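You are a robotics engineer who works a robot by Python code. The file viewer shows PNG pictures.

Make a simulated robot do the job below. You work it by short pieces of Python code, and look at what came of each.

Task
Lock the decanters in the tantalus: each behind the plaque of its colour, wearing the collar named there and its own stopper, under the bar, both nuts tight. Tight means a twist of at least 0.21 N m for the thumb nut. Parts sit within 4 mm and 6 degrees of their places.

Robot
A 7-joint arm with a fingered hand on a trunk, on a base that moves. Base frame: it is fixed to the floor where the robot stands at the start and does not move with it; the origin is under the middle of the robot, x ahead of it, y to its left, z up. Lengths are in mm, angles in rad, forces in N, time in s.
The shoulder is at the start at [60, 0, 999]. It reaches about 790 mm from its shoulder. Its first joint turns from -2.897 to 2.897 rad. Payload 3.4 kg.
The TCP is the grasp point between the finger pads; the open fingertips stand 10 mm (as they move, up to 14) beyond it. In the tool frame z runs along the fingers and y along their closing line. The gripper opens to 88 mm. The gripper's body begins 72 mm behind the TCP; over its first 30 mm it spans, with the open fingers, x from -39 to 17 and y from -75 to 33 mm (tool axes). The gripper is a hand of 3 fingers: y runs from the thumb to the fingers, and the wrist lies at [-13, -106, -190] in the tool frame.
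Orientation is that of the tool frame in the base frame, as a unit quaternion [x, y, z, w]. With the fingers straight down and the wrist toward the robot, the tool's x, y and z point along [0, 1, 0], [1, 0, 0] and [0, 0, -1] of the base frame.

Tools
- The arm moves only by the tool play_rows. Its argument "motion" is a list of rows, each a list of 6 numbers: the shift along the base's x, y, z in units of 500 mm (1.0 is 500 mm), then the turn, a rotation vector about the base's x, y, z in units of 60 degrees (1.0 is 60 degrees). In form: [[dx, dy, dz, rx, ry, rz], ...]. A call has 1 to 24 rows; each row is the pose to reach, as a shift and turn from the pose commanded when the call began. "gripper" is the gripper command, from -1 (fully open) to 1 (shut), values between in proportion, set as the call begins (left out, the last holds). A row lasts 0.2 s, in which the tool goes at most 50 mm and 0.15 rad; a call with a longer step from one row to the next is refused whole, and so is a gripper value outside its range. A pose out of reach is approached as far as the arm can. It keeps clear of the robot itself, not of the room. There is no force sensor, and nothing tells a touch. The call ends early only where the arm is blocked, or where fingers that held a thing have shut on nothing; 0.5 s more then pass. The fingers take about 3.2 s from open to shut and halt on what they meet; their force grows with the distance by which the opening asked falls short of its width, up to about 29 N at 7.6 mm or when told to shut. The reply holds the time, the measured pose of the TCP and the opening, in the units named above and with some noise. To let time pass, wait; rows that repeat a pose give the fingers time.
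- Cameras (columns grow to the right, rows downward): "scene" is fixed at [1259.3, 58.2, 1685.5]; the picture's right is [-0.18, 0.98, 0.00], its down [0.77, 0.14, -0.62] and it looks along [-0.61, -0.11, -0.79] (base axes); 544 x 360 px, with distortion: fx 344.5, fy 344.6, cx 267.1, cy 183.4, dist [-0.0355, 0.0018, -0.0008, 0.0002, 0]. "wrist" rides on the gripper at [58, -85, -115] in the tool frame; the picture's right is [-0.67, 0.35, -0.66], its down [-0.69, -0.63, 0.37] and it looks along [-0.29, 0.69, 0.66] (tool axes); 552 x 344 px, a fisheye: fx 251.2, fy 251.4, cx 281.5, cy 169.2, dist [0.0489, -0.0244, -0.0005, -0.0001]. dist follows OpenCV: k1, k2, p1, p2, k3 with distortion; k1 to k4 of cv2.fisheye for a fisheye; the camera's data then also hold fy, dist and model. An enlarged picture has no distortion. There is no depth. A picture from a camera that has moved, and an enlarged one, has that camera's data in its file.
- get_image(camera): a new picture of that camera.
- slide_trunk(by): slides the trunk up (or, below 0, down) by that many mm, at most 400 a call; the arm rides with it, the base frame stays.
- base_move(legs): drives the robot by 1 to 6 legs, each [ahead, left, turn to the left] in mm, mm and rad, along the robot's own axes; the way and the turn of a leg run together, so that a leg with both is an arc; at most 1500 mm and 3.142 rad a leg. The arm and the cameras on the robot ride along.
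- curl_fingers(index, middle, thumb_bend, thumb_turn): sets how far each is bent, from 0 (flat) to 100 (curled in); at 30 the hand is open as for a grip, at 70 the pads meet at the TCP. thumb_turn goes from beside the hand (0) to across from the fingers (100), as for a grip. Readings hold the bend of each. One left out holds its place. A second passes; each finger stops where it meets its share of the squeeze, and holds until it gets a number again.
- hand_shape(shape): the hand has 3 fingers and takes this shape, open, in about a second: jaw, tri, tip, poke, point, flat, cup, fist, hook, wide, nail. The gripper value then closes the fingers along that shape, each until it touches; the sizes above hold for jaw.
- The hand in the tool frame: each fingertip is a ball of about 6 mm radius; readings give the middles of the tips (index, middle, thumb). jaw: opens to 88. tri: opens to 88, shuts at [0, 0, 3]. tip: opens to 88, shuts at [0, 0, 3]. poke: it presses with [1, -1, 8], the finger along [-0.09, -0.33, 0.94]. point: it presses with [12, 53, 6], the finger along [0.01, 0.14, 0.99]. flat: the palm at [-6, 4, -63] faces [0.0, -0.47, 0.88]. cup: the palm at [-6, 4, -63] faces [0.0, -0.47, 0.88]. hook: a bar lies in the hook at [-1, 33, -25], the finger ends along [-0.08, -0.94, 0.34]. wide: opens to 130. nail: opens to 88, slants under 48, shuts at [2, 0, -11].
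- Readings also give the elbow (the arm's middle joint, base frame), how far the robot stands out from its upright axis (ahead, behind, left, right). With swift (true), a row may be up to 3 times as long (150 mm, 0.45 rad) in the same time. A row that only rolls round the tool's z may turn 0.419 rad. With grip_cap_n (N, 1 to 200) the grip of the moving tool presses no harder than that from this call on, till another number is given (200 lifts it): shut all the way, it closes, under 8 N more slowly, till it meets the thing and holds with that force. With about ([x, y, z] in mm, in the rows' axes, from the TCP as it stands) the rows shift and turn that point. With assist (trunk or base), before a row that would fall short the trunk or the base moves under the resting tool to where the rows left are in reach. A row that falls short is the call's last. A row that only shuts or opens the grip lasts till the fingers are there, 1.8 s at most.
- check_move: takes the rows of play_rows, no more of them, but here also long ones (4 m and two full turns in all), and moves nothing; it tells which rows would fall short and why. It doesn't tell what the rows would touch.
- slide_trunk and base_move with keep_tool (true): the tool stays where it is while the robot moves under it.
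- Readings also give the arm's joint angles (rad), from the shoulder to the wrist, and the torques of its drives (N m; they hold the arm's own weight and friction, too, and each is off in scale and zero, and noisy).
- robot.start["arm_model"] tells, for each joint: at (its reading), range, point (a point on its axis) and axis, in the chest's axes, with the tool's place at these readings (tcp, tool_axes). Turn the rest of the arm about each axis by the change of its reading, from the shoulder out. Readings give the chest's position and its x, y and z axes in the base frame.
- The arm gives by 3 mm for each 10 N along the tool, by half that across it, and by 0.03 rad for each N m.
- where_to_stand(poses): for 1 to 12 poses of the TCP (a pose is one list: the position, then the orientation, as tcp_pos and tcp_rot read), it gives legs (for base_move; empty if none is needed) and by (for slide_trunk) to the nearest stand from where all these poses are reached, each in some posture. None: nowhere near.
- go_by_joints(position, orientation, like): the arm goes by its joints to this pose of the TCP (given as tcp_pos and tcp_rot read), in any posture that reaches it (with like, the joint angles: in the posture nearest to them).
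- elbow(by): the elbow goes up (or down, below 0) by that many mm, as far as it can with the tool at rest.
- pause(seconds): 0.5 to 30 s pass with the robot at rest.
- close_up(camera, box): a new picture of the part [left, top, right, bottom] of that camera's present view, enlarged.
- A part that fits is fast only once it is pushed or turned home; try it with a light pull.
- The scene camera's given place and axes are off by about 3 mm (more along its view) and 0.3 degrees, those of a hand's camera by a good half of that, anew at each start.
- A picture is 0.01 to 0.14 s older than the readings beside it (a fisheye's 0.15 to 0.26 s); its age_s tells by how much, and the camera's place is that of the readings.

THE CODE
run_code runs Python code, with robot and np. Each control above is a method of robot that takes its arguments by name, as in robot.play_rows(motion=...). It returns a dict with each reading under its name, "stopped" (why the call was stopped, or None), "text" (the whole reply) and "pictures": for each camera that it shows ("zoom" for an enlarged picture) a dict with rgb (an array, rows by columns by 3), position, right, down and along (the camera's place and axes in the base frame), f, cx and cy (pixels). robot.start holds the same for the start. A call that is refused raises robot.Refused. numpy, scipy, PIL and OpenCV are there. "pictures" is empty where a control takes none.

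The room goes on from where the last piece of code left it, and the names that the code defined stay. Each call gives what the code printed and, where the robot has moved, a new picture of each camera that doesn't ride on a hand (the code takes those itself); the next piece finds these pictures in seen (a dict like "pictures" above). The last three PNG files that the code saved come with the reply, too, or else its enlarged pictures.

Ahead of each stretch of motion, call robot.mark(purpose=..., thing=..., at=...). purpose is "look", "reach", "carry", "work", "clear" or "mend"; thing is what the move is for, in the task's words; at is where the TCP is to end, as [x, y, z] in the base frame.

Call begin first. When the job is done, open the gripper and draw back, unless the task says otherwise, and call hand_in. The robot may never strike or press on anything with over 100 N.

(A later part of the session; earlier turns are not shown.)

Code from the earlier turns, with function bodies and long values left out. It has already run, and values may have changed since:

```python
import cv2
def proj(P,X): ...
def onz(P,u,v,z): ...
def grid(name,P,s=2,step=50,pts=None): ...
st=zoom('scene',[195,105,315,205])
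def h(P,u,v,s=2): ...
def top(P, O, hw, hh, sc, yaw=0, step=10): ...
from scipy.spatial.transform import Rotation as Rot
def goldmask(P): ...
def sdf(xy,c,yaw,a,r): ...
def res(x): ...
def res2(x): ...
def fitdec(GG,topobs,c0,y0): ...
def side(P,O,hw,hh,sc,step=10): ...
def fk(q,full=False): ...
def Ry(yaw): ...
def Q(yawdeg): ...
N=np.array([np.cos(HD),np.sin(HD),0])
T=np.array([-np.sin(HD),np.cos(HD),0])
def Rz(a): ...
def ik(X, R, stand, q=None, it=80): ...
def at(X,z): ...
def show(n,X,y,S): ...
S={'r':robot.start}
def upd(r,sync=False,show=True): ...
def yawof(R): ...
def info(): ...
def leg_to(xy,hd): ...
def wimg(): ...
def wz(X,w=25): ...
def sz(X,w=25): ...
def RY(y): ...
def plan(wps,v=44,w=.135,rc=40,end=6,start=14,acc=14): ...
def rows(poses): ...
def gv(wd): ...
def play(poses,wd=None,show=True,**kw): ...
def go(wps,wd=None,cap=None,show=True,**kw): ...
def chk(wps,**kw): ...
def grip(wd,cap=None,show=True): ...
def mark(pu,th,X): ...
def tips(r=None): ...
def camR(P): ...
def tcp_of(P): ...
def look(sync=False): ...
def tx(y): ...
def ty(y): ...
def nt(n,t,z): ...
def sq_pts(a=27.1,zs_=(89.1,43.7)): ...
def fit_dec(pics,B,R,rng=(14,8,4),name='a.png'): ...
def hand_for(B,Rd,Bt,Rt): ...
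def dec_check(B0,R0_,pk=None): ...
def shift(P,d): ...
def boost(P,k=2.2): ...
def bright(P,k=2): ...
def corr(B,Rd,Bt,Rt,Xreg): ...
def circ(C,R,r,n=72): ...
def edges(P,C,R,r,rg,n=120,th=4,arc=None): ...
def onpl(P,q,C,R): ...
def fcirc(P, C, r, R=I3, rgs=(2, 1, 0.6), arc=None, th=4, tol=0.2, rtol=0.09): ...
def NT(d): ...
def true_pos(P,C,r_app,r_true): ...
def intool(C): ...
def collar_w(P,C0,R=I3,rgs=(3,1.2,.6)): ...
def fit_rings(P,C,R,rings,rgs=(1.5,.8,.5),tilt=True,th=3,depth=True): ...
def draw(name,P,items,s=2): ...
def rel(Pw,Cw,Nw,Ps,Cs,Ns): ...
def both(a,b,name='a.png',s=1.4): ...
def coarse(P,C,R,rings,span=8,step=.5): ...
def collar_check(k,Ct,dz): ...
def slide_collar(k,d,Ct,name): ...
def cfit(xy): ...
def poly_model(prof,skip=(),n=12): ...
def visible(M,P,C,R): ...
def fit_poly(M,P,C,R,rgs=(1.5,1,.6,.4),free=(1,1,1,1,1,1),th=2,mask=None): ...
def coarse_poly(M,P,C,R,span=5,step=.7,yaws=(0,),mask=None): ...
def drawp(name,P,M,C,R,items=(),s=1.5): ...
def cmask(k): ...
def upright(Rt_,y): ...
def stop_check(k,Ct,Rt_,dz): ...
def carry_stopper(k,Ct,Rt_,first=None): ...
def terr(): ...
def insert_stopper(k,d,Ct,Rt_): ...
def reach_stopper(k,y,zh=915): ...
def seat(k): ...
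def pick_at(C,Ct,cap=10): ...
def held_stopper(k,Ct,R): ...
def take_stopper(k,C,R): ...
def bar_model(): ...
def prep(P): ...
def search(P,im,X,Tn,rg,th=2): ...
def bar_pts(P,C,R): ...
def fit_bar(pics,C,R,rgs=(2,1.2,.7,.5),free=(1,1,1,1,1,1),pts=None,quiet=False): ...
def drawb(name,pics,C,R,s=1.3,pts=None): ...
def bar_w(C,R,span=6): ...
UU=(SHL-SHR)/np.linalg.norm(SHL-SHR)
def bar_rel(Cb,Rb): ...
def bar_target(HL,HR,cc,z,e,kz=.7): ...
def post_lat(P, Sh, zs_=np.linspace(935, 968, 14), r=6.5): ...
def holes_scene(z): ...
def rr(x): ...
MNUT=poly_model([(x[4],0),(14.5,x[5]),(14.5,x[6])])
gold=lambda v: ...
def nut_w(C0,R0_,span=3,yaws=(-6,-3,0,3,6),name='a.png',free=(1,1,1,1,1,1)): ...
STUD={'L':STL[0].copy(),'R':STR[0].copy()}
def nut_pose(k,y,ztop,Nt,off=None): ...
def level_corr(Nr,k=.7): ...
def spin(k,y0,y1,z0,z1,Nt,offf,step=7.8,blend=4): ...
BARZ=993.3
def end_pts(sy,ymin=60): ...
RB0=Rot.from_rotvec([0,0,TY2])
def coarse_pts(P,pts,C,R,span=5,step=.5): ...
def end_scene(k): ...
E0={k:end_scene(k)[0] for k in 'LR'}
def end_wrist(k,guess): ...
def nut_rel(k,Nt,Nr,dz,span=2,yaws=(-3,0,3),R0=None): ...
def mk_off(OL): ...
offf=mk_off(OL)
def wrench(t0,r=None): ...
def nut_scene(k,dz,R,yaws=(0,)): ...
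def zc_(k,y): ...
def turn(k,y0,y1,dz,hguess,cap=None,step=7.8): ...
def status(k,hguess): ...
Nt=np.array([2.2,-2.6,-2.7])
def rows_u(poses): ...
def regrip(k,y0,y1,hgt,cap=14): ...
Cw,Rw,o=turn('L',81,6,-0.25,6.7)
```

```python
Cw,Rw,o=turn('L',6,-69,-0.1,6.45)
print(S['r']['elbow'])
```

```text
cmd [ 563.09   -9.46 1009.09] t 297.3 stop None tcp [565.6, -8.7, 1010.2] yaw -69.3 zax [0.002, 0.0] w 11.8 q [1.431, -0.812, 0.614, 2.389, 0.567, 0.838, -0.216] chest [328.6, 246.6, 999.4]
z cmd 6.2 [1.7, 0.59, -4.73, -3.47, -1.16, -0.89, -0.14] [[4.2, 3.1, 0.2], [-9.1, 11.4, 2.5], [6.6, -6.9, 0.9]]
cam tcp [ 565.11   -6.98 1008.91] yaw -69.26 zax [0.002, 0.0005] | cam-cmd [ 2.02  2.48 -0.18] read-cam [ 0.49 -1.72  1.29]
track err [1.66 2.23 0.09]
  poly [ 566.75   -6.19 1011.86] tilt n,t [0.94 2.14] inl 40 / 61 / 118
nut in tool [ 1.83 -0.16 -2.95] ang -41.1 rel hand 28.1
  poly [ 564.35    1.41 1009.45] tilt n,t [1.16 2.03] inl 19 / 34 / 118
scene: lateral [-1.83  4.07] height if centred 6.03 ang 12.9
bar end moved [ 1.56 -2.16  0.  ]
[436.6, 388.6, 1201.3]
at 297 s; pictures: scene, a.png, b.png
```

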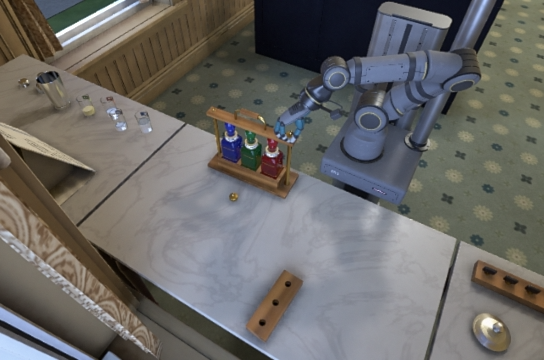

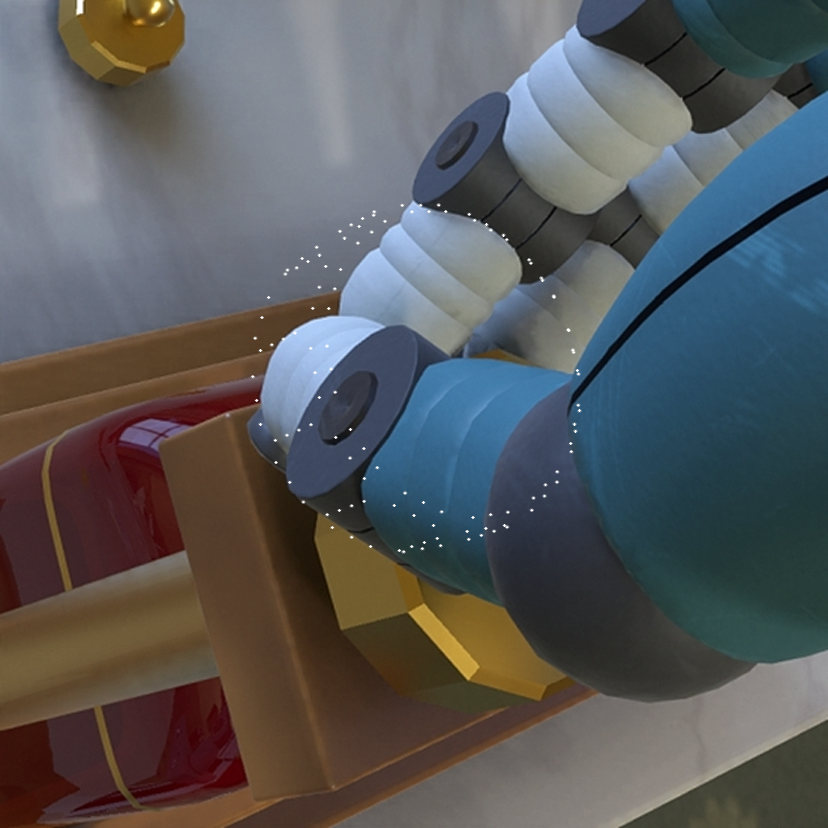

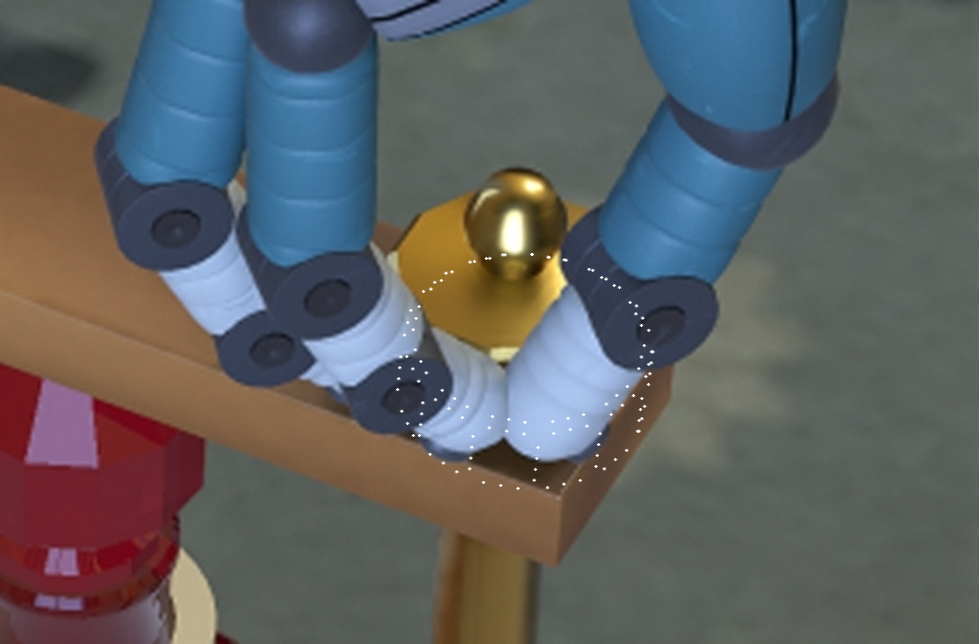

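```python
from PIL import Image
a=robot.close_up(camera='scene',box=[195,95,315,215])['pictures']['zoom'];Image.fromarray(a['rgb']).resize((a['rgb'].shape[1]*2,a['rgb'].shape[0]*2),Image.LANCZOS).save('a.png')
w=robot.get_image(camera='wrist')['pictures']['wrist'];Image.fromarray(w['rgb']).resize((1104,688),Image.LANCZOS).save('b.png')
Es,b=end_scene('R');print('right end',NT(Es-E0['R']))
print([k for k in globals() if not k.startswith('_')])
print(S['r']['text'])
```

```text
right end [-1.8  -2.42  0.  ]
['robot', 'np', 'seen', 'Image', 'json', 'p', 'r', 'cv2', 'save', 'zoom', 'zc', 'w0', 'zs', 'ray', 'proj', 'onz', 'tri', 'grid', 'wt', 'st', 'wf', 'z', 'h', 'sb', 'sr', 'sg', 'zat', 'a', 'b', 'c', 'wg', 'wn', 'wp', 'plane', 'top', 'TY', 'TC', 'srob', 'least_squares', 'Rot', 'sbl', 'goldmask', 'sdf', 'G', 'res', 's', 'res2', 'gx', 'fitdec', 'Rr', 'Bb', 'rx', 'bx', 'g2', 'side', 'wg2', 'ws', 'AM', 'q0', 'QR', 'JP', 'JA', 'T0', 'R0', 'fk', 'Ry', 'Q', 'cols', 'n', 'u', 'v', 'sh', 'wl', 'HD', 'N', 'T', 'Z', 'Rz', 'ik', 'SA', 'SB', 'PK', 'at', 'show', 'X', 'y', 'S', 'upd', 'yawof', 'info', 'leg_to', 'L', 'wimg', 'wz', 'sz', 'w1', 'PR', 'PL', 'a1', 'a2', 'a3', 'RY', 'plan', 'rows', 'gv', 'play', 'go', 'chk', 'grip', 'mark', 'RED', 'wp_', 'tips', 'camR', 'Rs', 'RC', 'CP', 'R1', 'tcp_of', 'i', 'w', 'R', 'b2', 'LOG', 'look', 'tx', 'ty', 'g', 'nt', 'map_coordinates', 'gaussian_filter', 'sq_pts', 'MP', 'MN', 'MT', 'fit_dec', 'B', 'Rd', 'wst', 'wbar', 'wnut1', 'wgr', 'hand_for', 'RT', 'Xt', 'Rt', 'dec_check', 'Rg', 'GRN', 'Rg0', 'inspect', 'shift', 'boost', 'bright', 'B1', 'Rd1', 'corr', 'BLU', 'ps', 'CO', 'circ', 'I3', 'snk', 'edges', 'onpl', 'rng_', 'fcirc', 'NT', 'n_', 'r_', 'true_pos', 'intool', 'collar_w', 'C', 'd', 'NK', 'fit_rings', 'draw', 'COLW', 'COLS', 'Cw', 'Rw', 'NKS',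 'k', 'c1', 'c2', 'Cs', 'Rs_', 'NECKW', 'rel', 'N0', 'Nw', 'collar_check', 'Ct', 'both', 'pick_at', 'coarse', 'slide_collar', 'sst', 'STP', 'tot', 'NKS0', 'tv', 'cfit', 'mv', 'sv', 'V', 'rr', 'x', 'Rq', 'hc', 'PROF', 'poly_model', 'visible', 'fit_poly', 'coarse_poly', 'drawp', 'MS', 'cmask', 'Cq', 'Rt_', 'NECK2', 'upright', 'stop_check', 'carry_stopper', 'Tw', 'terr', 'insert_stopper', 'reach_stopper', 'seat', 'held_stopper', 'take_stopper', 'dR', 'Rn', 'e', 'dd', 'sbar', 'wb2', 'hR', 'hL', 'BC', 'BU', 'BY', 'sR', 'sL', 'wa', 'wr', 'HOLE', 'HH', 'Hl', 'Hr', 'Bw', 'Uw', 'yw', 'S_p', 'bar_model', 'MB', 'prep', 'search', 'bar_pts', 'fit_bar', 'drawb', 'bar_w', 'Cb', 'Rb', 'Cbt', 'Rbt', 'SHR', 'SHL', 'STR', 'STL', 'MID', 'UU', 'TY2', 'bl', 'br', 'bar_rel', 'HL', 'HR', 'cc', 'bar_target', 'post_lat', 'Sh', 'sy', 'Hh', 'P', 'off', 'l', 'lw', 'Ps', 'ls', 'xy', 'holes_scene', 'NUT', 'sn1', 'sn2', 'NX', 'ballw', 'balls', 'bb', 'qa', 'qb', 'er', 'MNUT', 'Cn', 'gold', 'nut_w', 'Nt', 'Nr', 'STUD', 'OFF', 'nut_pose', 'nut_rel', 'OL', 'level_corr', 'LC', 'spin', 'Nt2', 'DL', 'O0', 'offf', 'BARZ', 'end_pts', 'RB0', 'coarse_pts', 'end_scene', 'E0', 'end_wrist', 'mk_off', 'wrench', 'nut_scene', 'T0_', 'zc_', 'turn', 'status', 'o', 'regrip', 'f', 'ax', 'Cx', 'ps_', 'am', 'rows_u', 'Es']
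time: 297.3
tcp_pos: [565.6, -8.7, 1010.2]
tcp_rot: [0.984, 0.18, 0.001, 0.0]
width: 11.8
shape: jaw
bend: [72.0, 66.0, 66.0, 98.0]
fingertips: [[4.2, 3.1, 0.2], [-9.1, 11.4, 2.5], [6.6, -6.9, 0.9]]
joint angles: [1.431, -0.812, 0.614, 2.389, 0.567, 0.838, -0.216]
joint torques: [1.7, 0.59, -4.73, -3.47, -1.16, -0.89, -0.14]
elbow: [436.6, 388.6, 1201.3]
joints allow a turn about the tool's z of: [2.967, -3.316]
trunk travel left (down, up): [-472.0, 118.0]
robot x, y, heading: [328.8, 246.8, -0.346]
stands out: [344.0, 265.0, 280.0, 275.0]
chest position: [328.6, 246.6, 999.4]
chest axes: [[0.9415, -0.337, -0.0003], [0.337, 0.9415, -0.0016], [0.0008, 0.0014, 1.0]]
at 297 s; pictures: a.png, b.png
```

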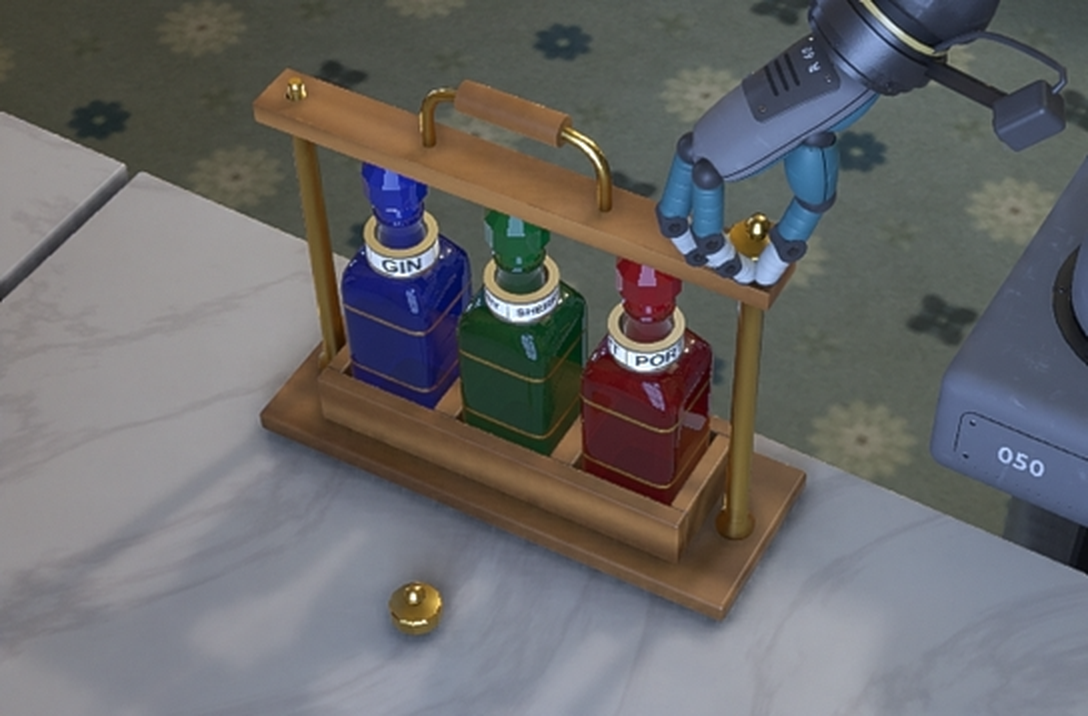

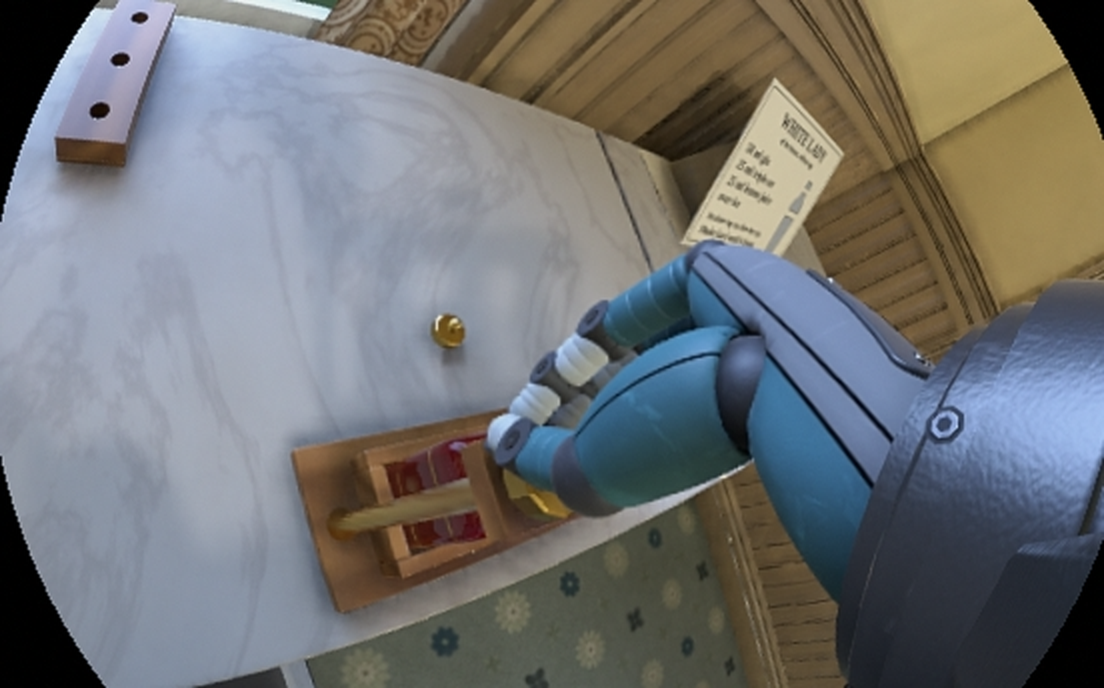

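```python
s0=robot.start['pictures']['scene']['rgb'];s1=robot.get_image(camera='scene')['pictures']['scene']['rgb']
im=np.hstack([cv2.resize(s[95:215,195:315],None,fx=6,fy=6,interpolation=cv2.INTER_CUBIC) for s in (s0,s1)]);Image.fromarray(im).save('a.png')
for k_,nm in(('R','b.png'),('L','c.png')):
    b=sz(STUD[k_],35);im=cv2.resize(b['rgb'],None,fx=1.5,fy=1.5,interpolation=cv2.INTER_CUBIC);u_=np.ravel(proj(b,STUD[k_]))*1.5
    cv2.circle(im,tuple(int(v) for v in u_[:2]),3,(255,0,0),-1);Image.fromarray(im).save(nm);globals()['z'+k_]=b;print(u_)
```

```text
[408.65 270.31]
[407.36 269.03]
at 297 s; pictures: a.png, b.png, c.png
```

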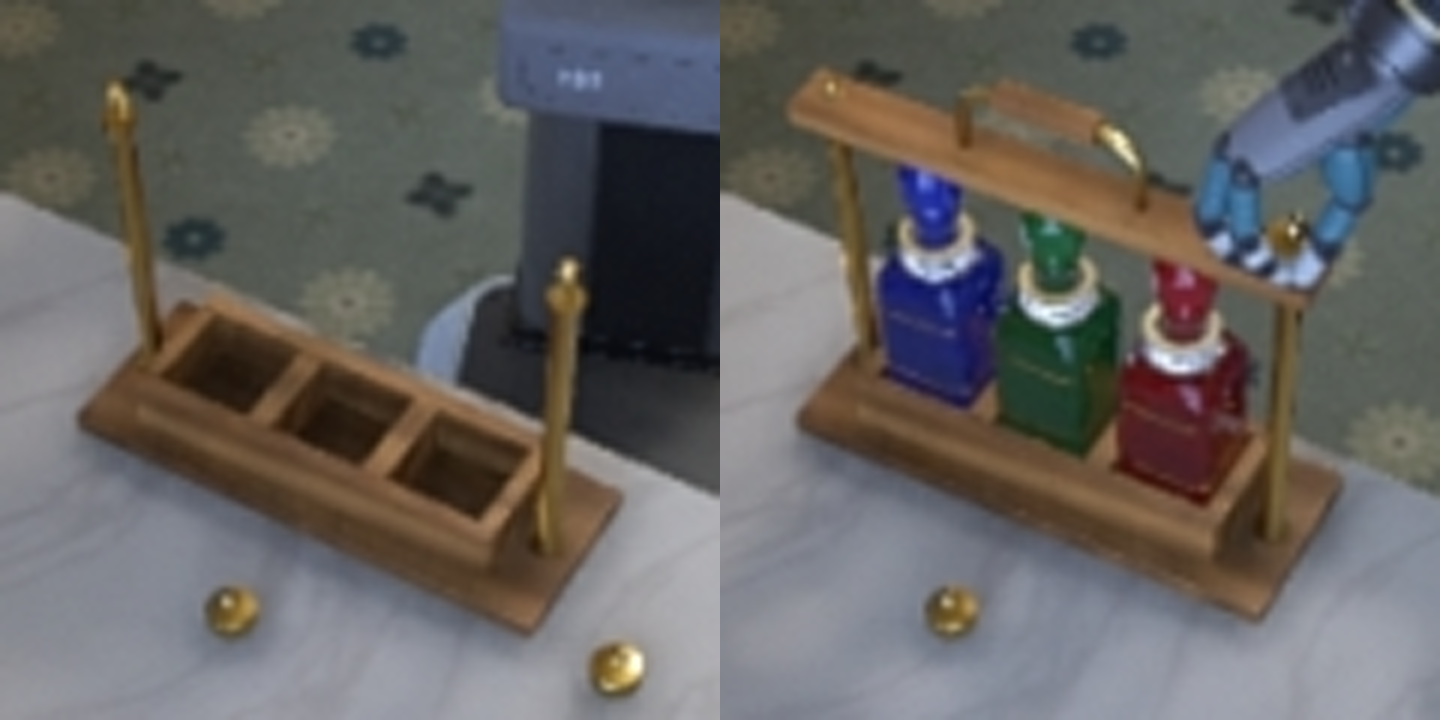

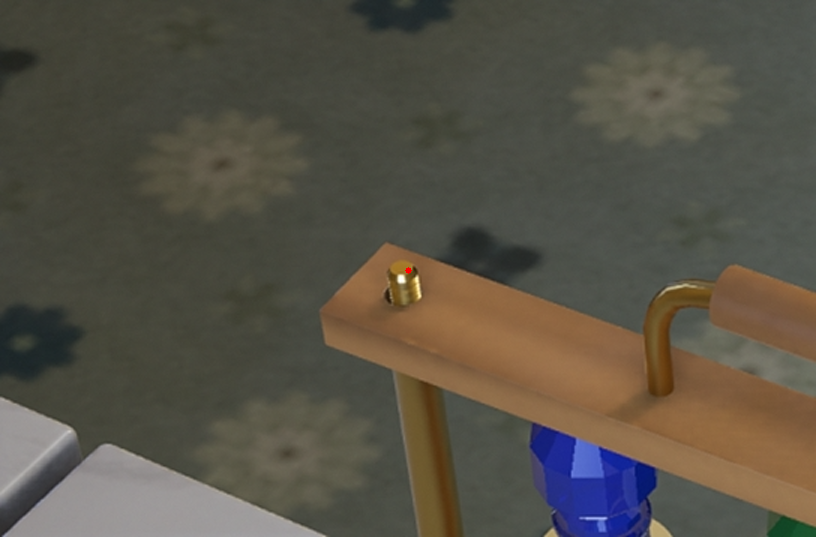

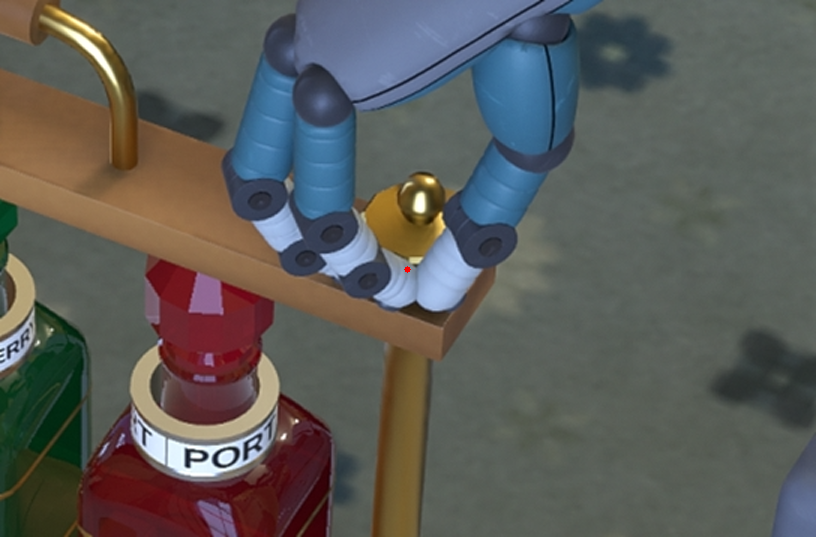

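```python
look();a=bright(wz(S['X']+S['XR'].apply([-5,-3,10]),65),1.2);grid('a.png',a,2)
b=sz(STUD['L']+[-5,0,0],25);grid('b.png',b,2)
c=sz(nt(532,200,790),90);grid('c.png',c,2)
print(a['rgb'].shape,b['rgb'].shape,c['rgb'].shape)
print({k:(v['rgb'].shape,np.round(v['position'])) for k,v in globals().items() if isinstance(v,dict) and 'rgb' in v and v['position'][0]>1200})
```

```text
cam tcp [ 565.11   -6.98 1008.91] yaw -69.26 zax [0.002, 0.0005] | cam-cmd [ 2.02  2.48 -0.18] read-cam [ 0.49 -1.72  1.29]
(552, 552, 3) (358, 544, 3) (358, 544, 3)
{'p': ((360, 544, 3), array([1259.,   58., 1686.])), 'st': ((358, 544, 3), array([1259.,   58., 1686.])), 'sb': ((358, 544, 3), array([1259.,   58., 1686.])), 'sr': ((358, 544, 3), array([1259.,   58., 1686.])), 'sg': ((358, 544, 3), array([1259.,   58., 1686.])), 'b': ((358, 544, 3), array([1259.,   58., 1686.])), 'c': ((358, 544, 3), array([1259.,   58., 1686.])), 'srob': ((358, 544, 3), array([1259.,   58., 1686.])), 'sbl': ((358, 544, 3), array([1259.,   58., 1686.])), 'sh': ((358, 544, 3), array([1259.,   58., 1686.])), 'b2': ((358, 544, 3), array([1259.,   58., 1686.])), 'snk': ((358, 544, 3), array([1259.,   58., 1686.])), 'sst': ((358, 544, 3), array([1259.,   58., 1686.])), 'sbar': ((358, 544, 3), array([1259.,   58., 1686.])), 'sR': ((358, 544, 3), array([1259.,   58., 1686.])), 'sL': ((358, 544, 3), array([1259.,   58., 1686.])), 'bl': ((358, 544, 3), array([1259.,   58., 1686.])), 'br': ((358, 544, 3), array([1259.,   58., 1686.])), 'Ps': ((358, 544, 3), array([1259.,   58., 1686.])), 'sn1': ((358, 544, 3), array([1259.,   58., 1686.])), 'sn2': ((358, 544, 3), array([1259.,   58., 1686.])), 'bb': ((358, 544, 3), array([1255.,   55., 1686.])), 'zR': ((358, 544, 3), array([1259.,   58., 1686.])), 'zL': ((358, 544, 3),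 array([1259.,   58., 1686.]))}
at 297 s; pictures: a.png, b.png, c.png
```

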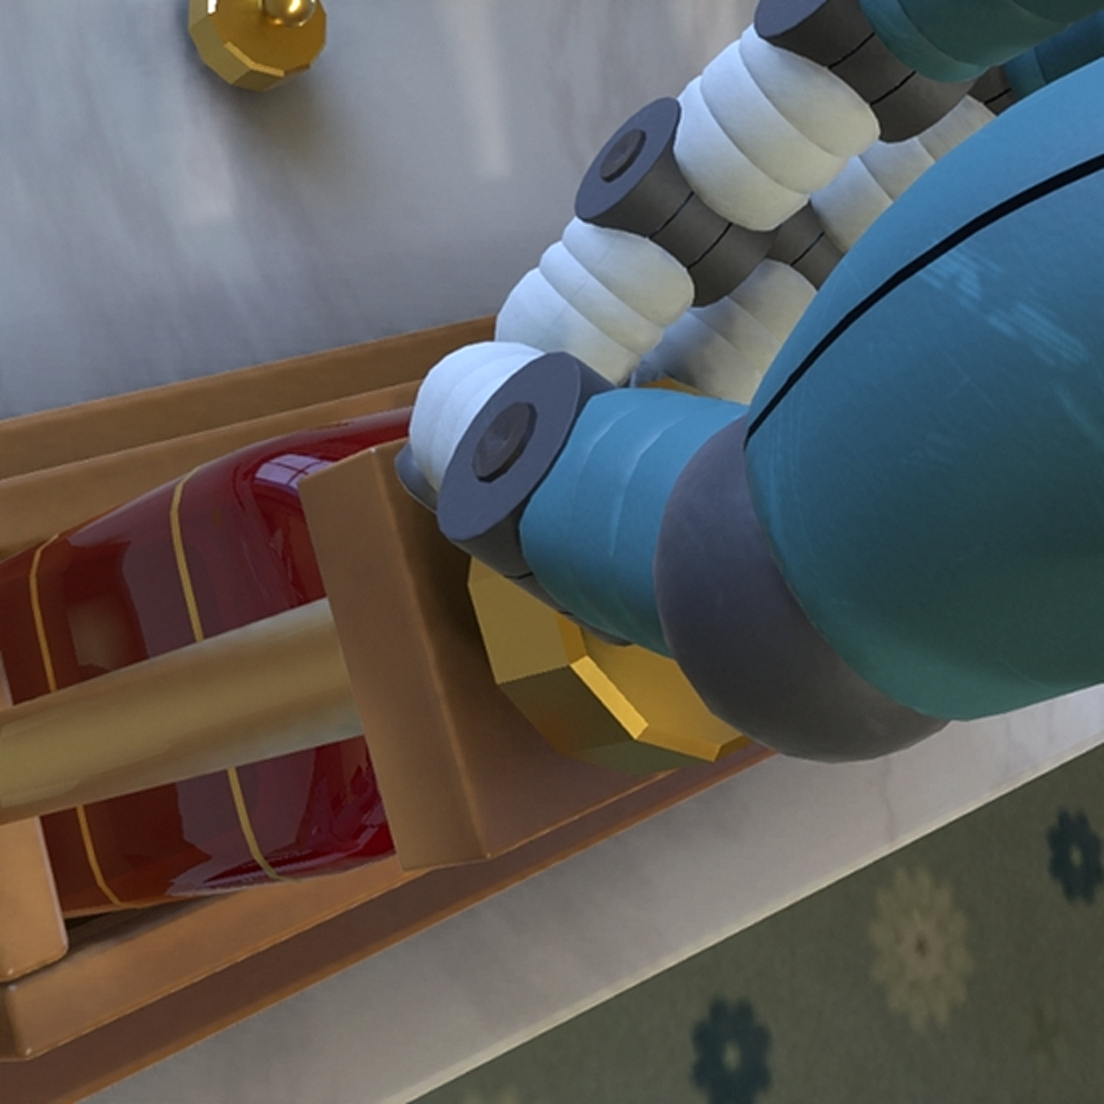

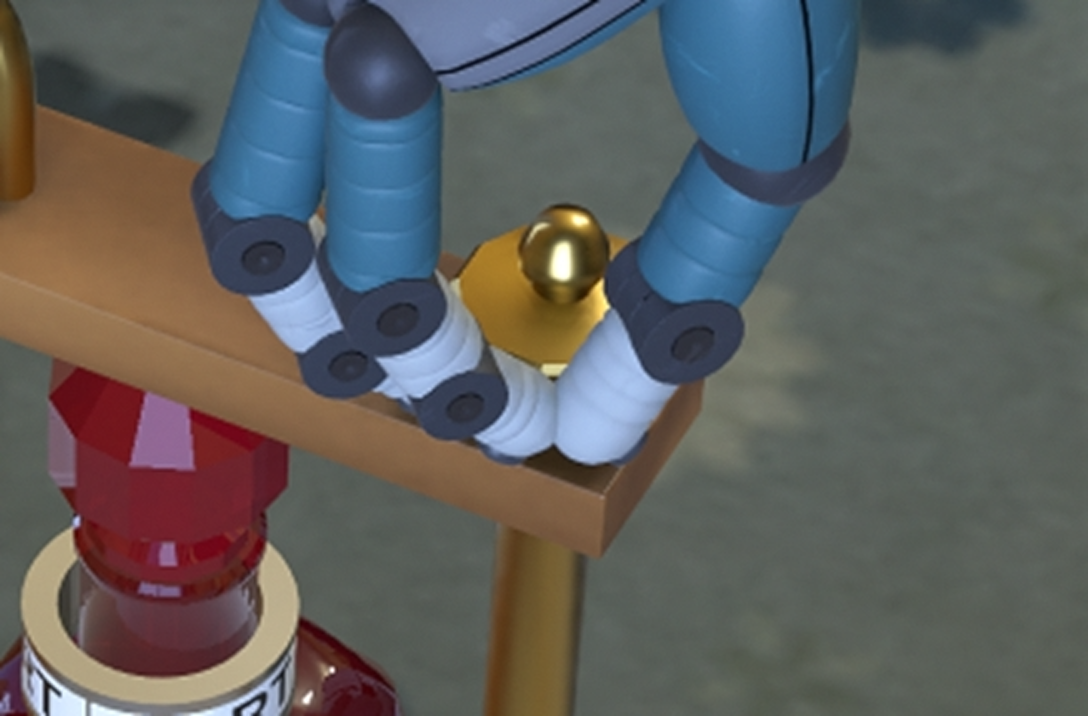

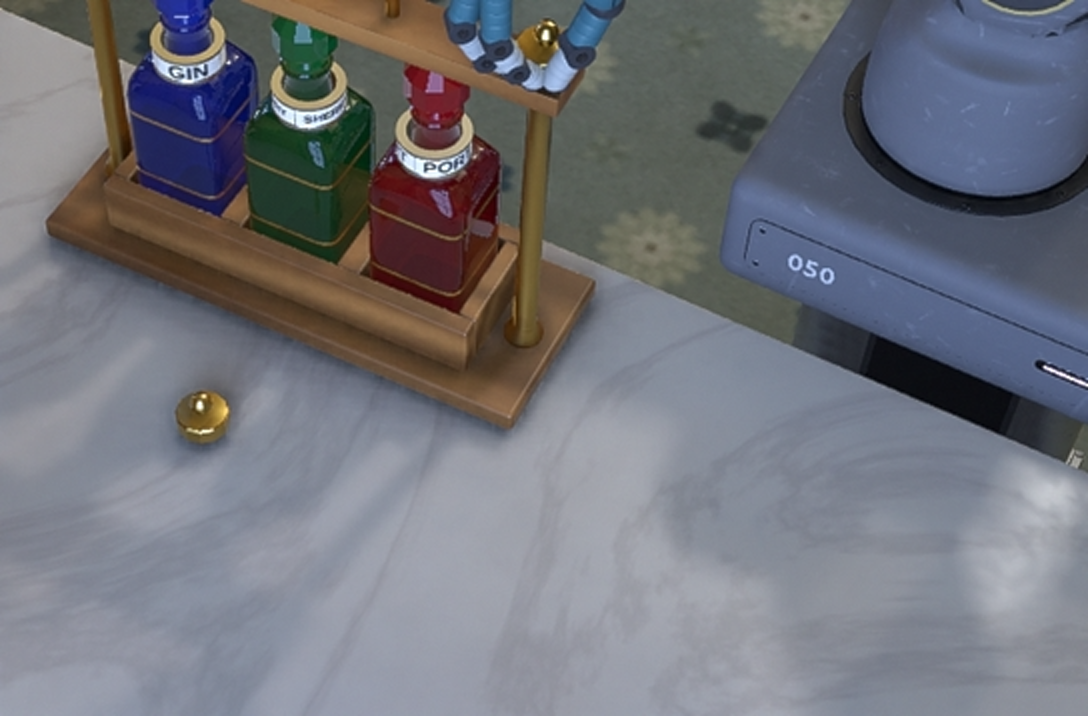

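```python
for nm,(u_,v_) in dict(farL=(378,449),nearL=(487,858)).items():
    print(nm,NT(onz(a,u_/2-.25,v_/2-.25,996.5)))
print('scene far corner',NT(onz(b,605/2-.25,495/2-.25,BARZ)),'stud L old',NT(STUD['L']),NT(E0['L']))
# base corners
for nm,(u_,v_) in dict(farR=(46,219),farL=(513,417),nearL=(596,281)).items(): print(nm,NT(onz(c,u_/2-.25,v_/2-.25,789)))
grid('b.png',st,2)
C0,R0_=coarse_poly(MNUT,a,S['X']+S['XR'].apply([-11,-6,-3]),Rot.identity(),5,.5,range(-15,15,3));Cw,Rw=fit_poly(MNUT,a,C0,R0_,rgs=(.6,.45,.35,.3),free=(1,1,1,0,0,1));print(intool(Cw),Rw.as_rotvec(degrees=True));drawp('a.png',a,MNUT,Cw,Rw,s=1.5)
bb_=sz((STUD['L']+STUD['R'])/2-[0,0,10],80);yy=np.radians(2.5)
Cb0=at((E0['L']+E0['R'])/2,BARZ)-6*N-2*T
Cb_,Rb_=fit_bar([bb_],Cb0,Rot.from_rotvec([0,0,yy])*RB0,rgs=(3,2,1.2,.7),free=(1,1,0,0,0,1));print(NT(Cb_),NT((E0['L']+E0['R'])/2),RB0.as_rotvec(degrees=True));drawb('c.png',[bb_],Cb_,Rb_,2)
```

```text
farL [537.37 196.62 996.5 ]
nearL [506.05 196.14 996.5 ]
scene far corner [537.43 198.57 993.3 ] stud L old [ 532.77  185.93 1003.  ] [532.54 184.9  993.3 ]
farR [583.89 -96.48 789.  ]
farL [574.69 203.94 789.  ]
nearL [467.77 200.22 789.  ]
  poly [ 552.95   -3.38 1012.39] tilt n,t [0. 0.] inl 64 / 78 / 108
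[-10.09  -7.68  -3.51] [ 0.    0.   -2.65]
  bar [ 514.8  -127.87  993.3 ] yaw -17.61 left end up 0.00 far side up -0.00 inl 96 / 142
[527.91  51.77 993.3 ] [532.27  54.59 993.3 ] [  0.     0.   -19.83]
at 297 s; pictures: b.png, a.png, c.png
```

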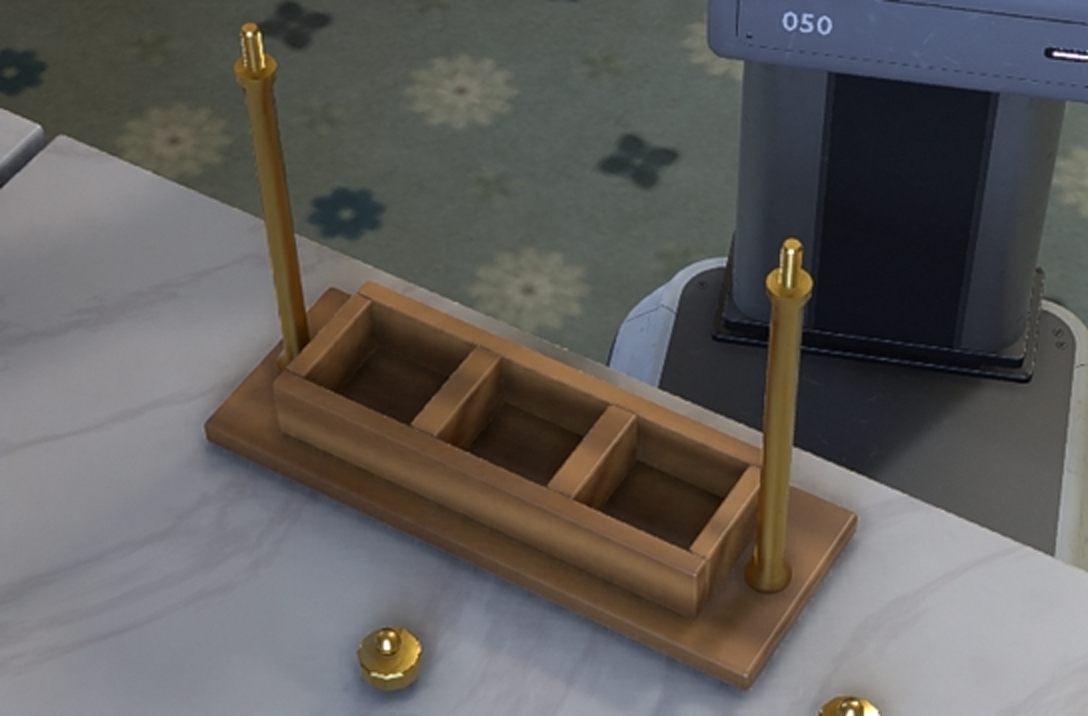

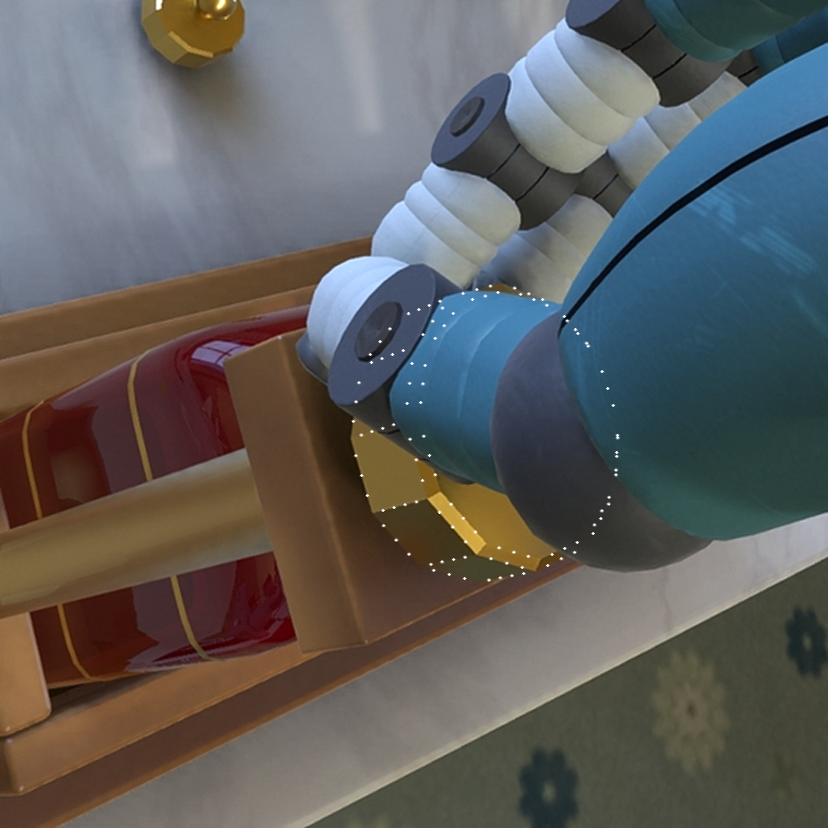

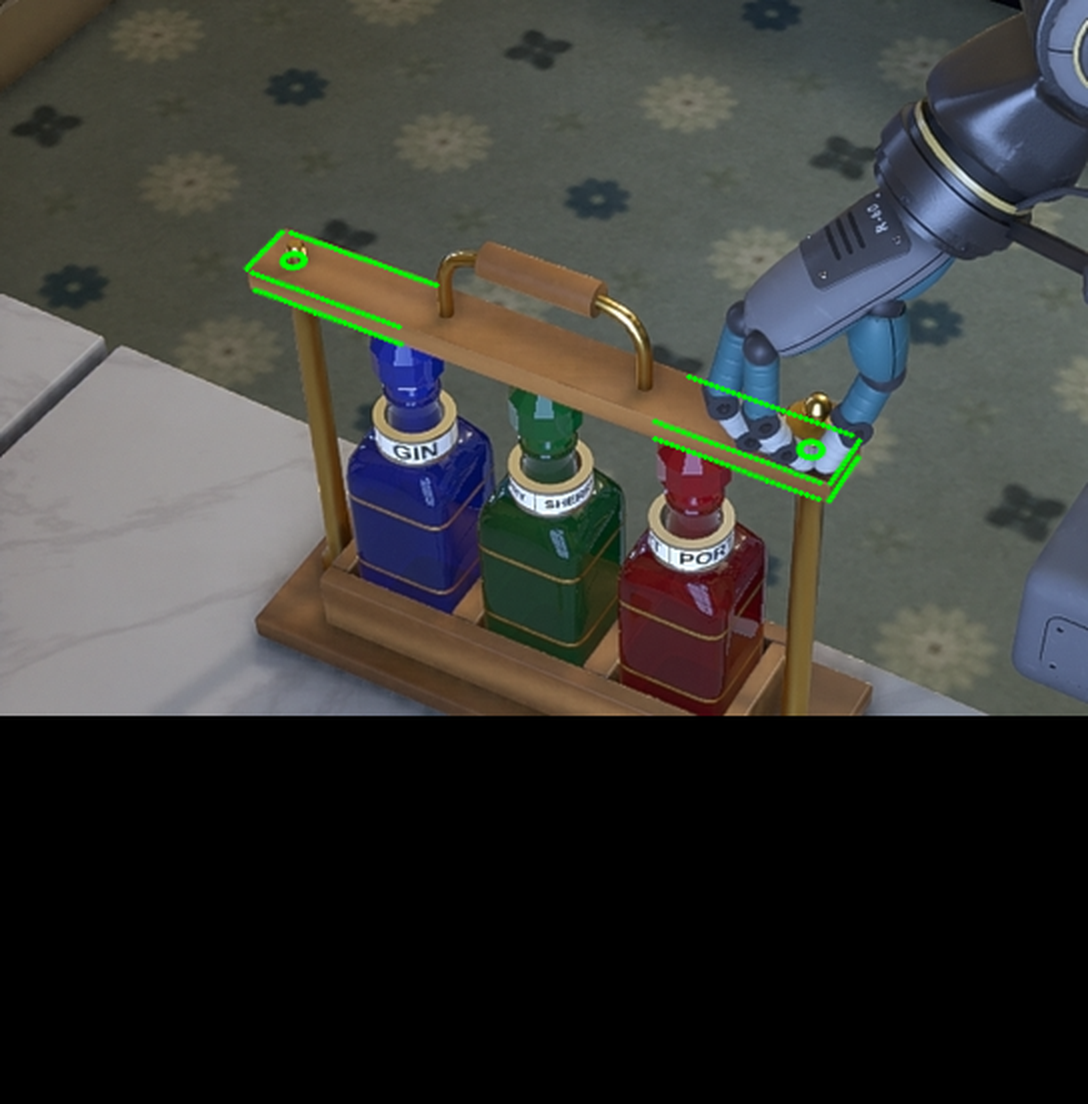

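```python
g=S['p']+S['R'].apply([8,0,0])
mark('mend','left thumb nut',g)
p0=S['p'].copy()
play([(p0+(g-p0)*f,S['R']) for f in (.35,.7,.9,1,1,1)],46)
print(S['r']['fingertips'],S['r']['joint torques'])
bb_=sz((STUD['L']+STUD['R'])/2-[0,0,10],80)
Cb_,Rb_=fit_bar([bb_],Cb_,Rb_,rgs=(3,2,1.2,.7),free=(1,1,0,0,0,1));print(NT(Cb_));grid('c.png',bb_,2)
look();a=bright(wz(S['X']+S['XR'].apply([-10,-3,10]),65),1.2);grid('a.png',a,1.5)
b=sz(STUD['L']+[-5,0,0],25);grid('b.png',b,2)
```

```text
cmd [ 570.56   -6.59 1009.09] t 299.3 stop None tcp [570.9, -4.8, 1011.0] yaw -68.9 zax [0.002, -0.002] w 45.3 q [1.431, -0.813, 0.635, 2.379, 0.567, 0.84, -0.195] chest [327.6, 247.7, 999.4]
[[5.0, 28.7, 4.0], [-8.4, 29.6, 3.1], [0.3, -29.5, 1.7]] [-0.6, 1.25, -2.49, -3.43, 0.15, -0.23, 0.04]
  bar [ 515.1 -127.8  993.3] yaw -17.63 left end up 0.00 far side up -0.00 inl 98 / 130
[528.17  51.94 993.3 ]
cam tcp [ 570.74   -6.56 1010.27] yaw -69.03 zax [0.0022, -0.0002] | cam-cmd [0.18 0.03 1.18] read-cam [0.16 1.76 0.73]
at 299 s; pictures: scene, c.png, a.png, b.png
```

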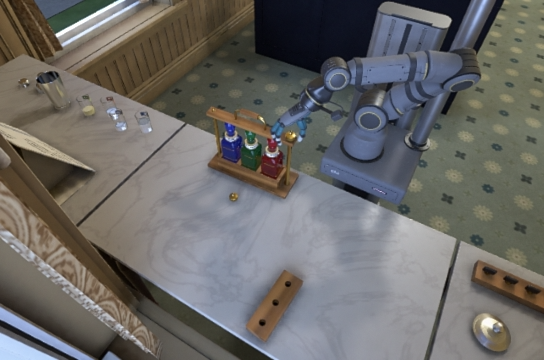

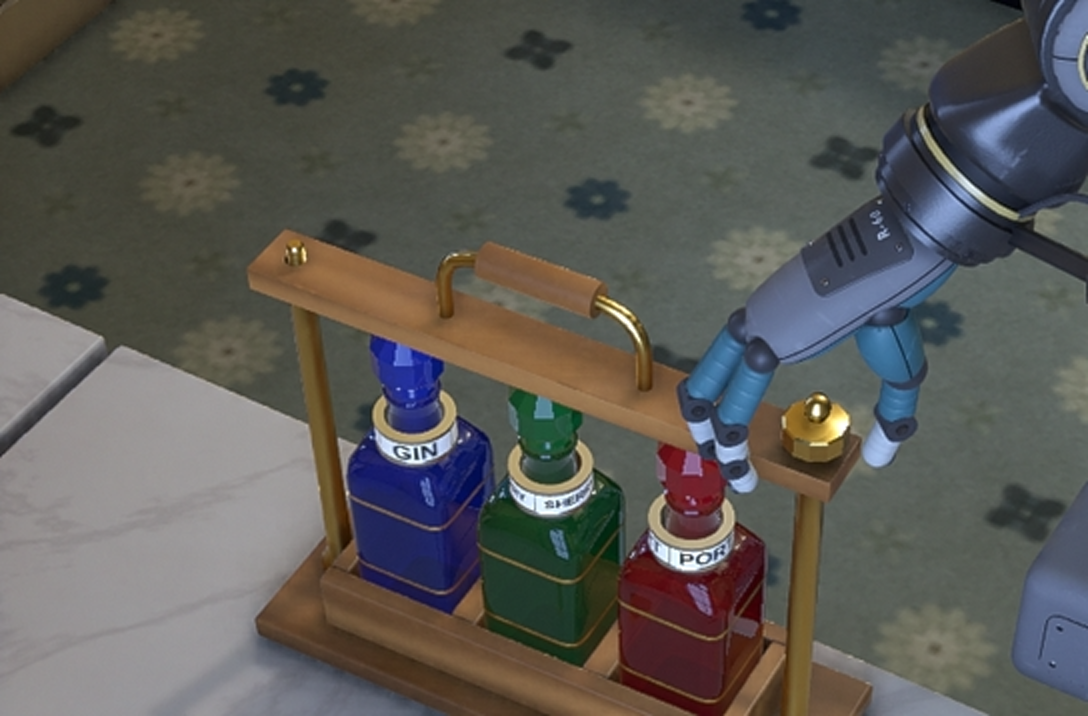

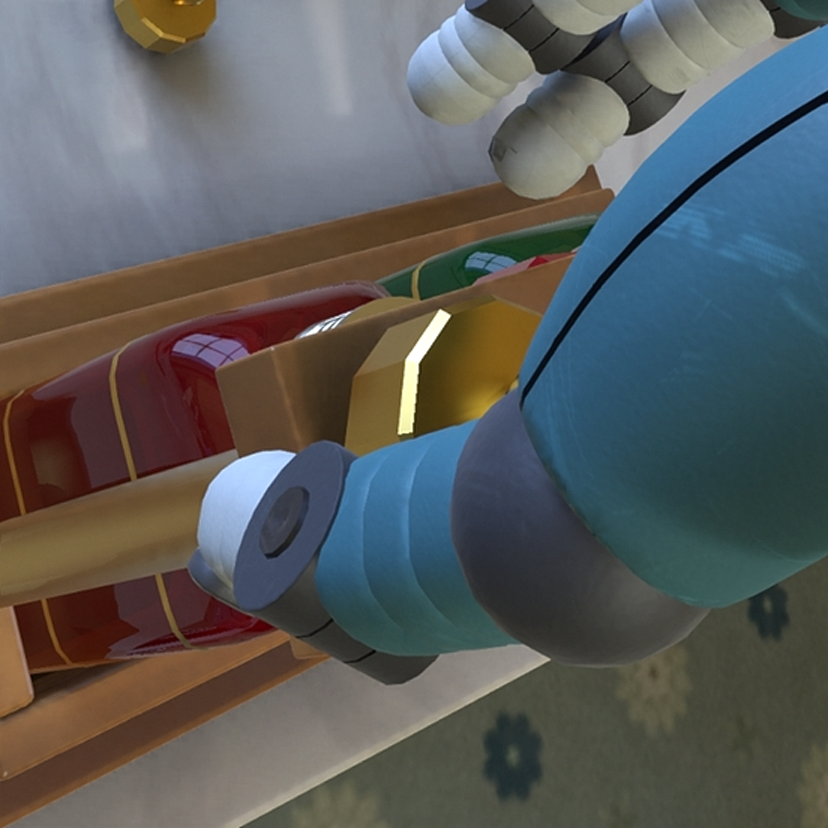

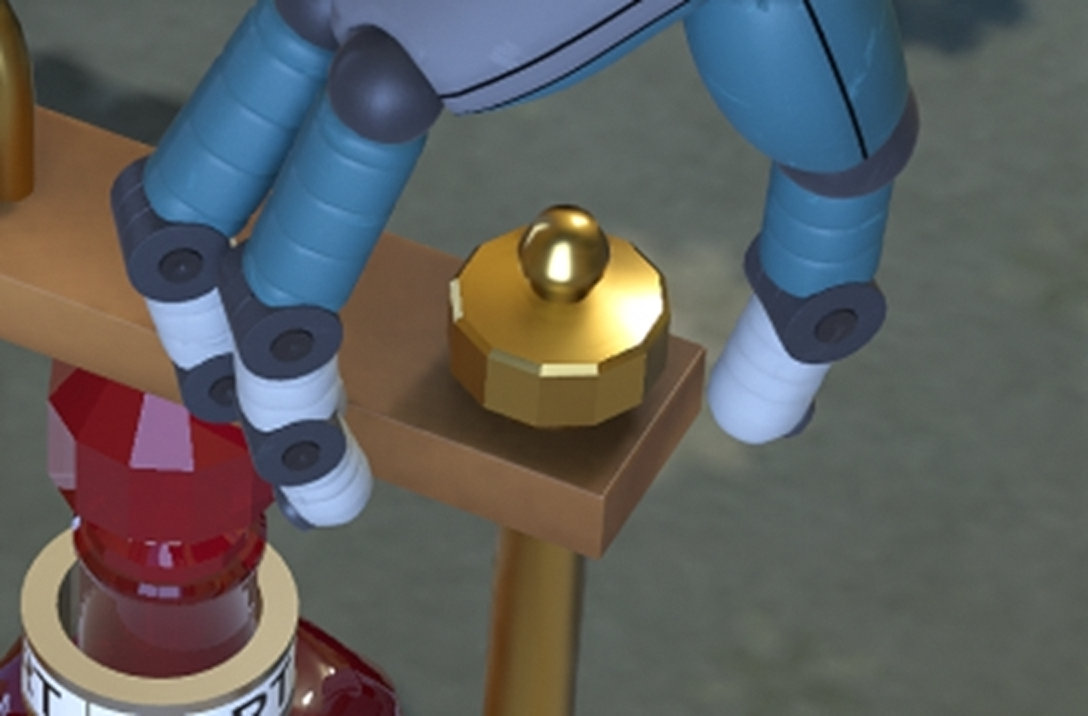

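```python
STUD_old={k:v.copy() for k,v in STUD.items()};E0_old={k:v.copy() for k,v in E0.items()};RB0_old=RB0;UU_old=UU.copy()
RB0=Rb_;UU=Rb_.apply([0,1,0]);print(UU,UU_old)
for k,sy in(('L',1),('R',-1)):
    STUD[k]=STUD_old[k]+(Cb_+sy*130.35*UU-E0_old[k])
    E0[k]=np.mean([end_scene(k)[0] for _ in range(3)],0);print(k,NT(E0[k]-E0_old[k]))
    STUD[k]=STUD_old[k]+E0[k]-E0_old[k]
o=nut_scene('L',6.7,Rot.from_rotvec([0,0,np.radians(-3)]),(-3,0,3))
b=sz(STUD['R'],14);grid('a.png',b,2,pts=[STUD['R']]+[STUD['R']+3.5*np.array([np.cos(t),np.sin(t),0]) for t in np.linspace(0,6.28,30)])
print(STUD)
# table edge
c=sz(nt(460,230,780),60);grid('c.png',c,2,pts=[nt(n_,t_,778) for n_ in(430,440,450,460) for t_ in range(200,330,5)])
```

```text
[0.3  0.95 0.  ] [0.34 0.94 0.  ]
L [-10.07  -2.45  -0.  ]
R [-0.58 -2.39 -0.  ]
  poly [ 553.87   -2.04 1009.7 ] tilt n,t [0. 0.] inl 95 / 107 / 115
scene: lateral [ 0.01 -0.02] height if centred 6.80 ang 27.4
{'L': array([ 553.97,   -2.01, 1003.  ]), 'R': array([ 474.72, -249.81, 1003.  ])}
at 299 s; pictures: b.png, a.png, c.png
```

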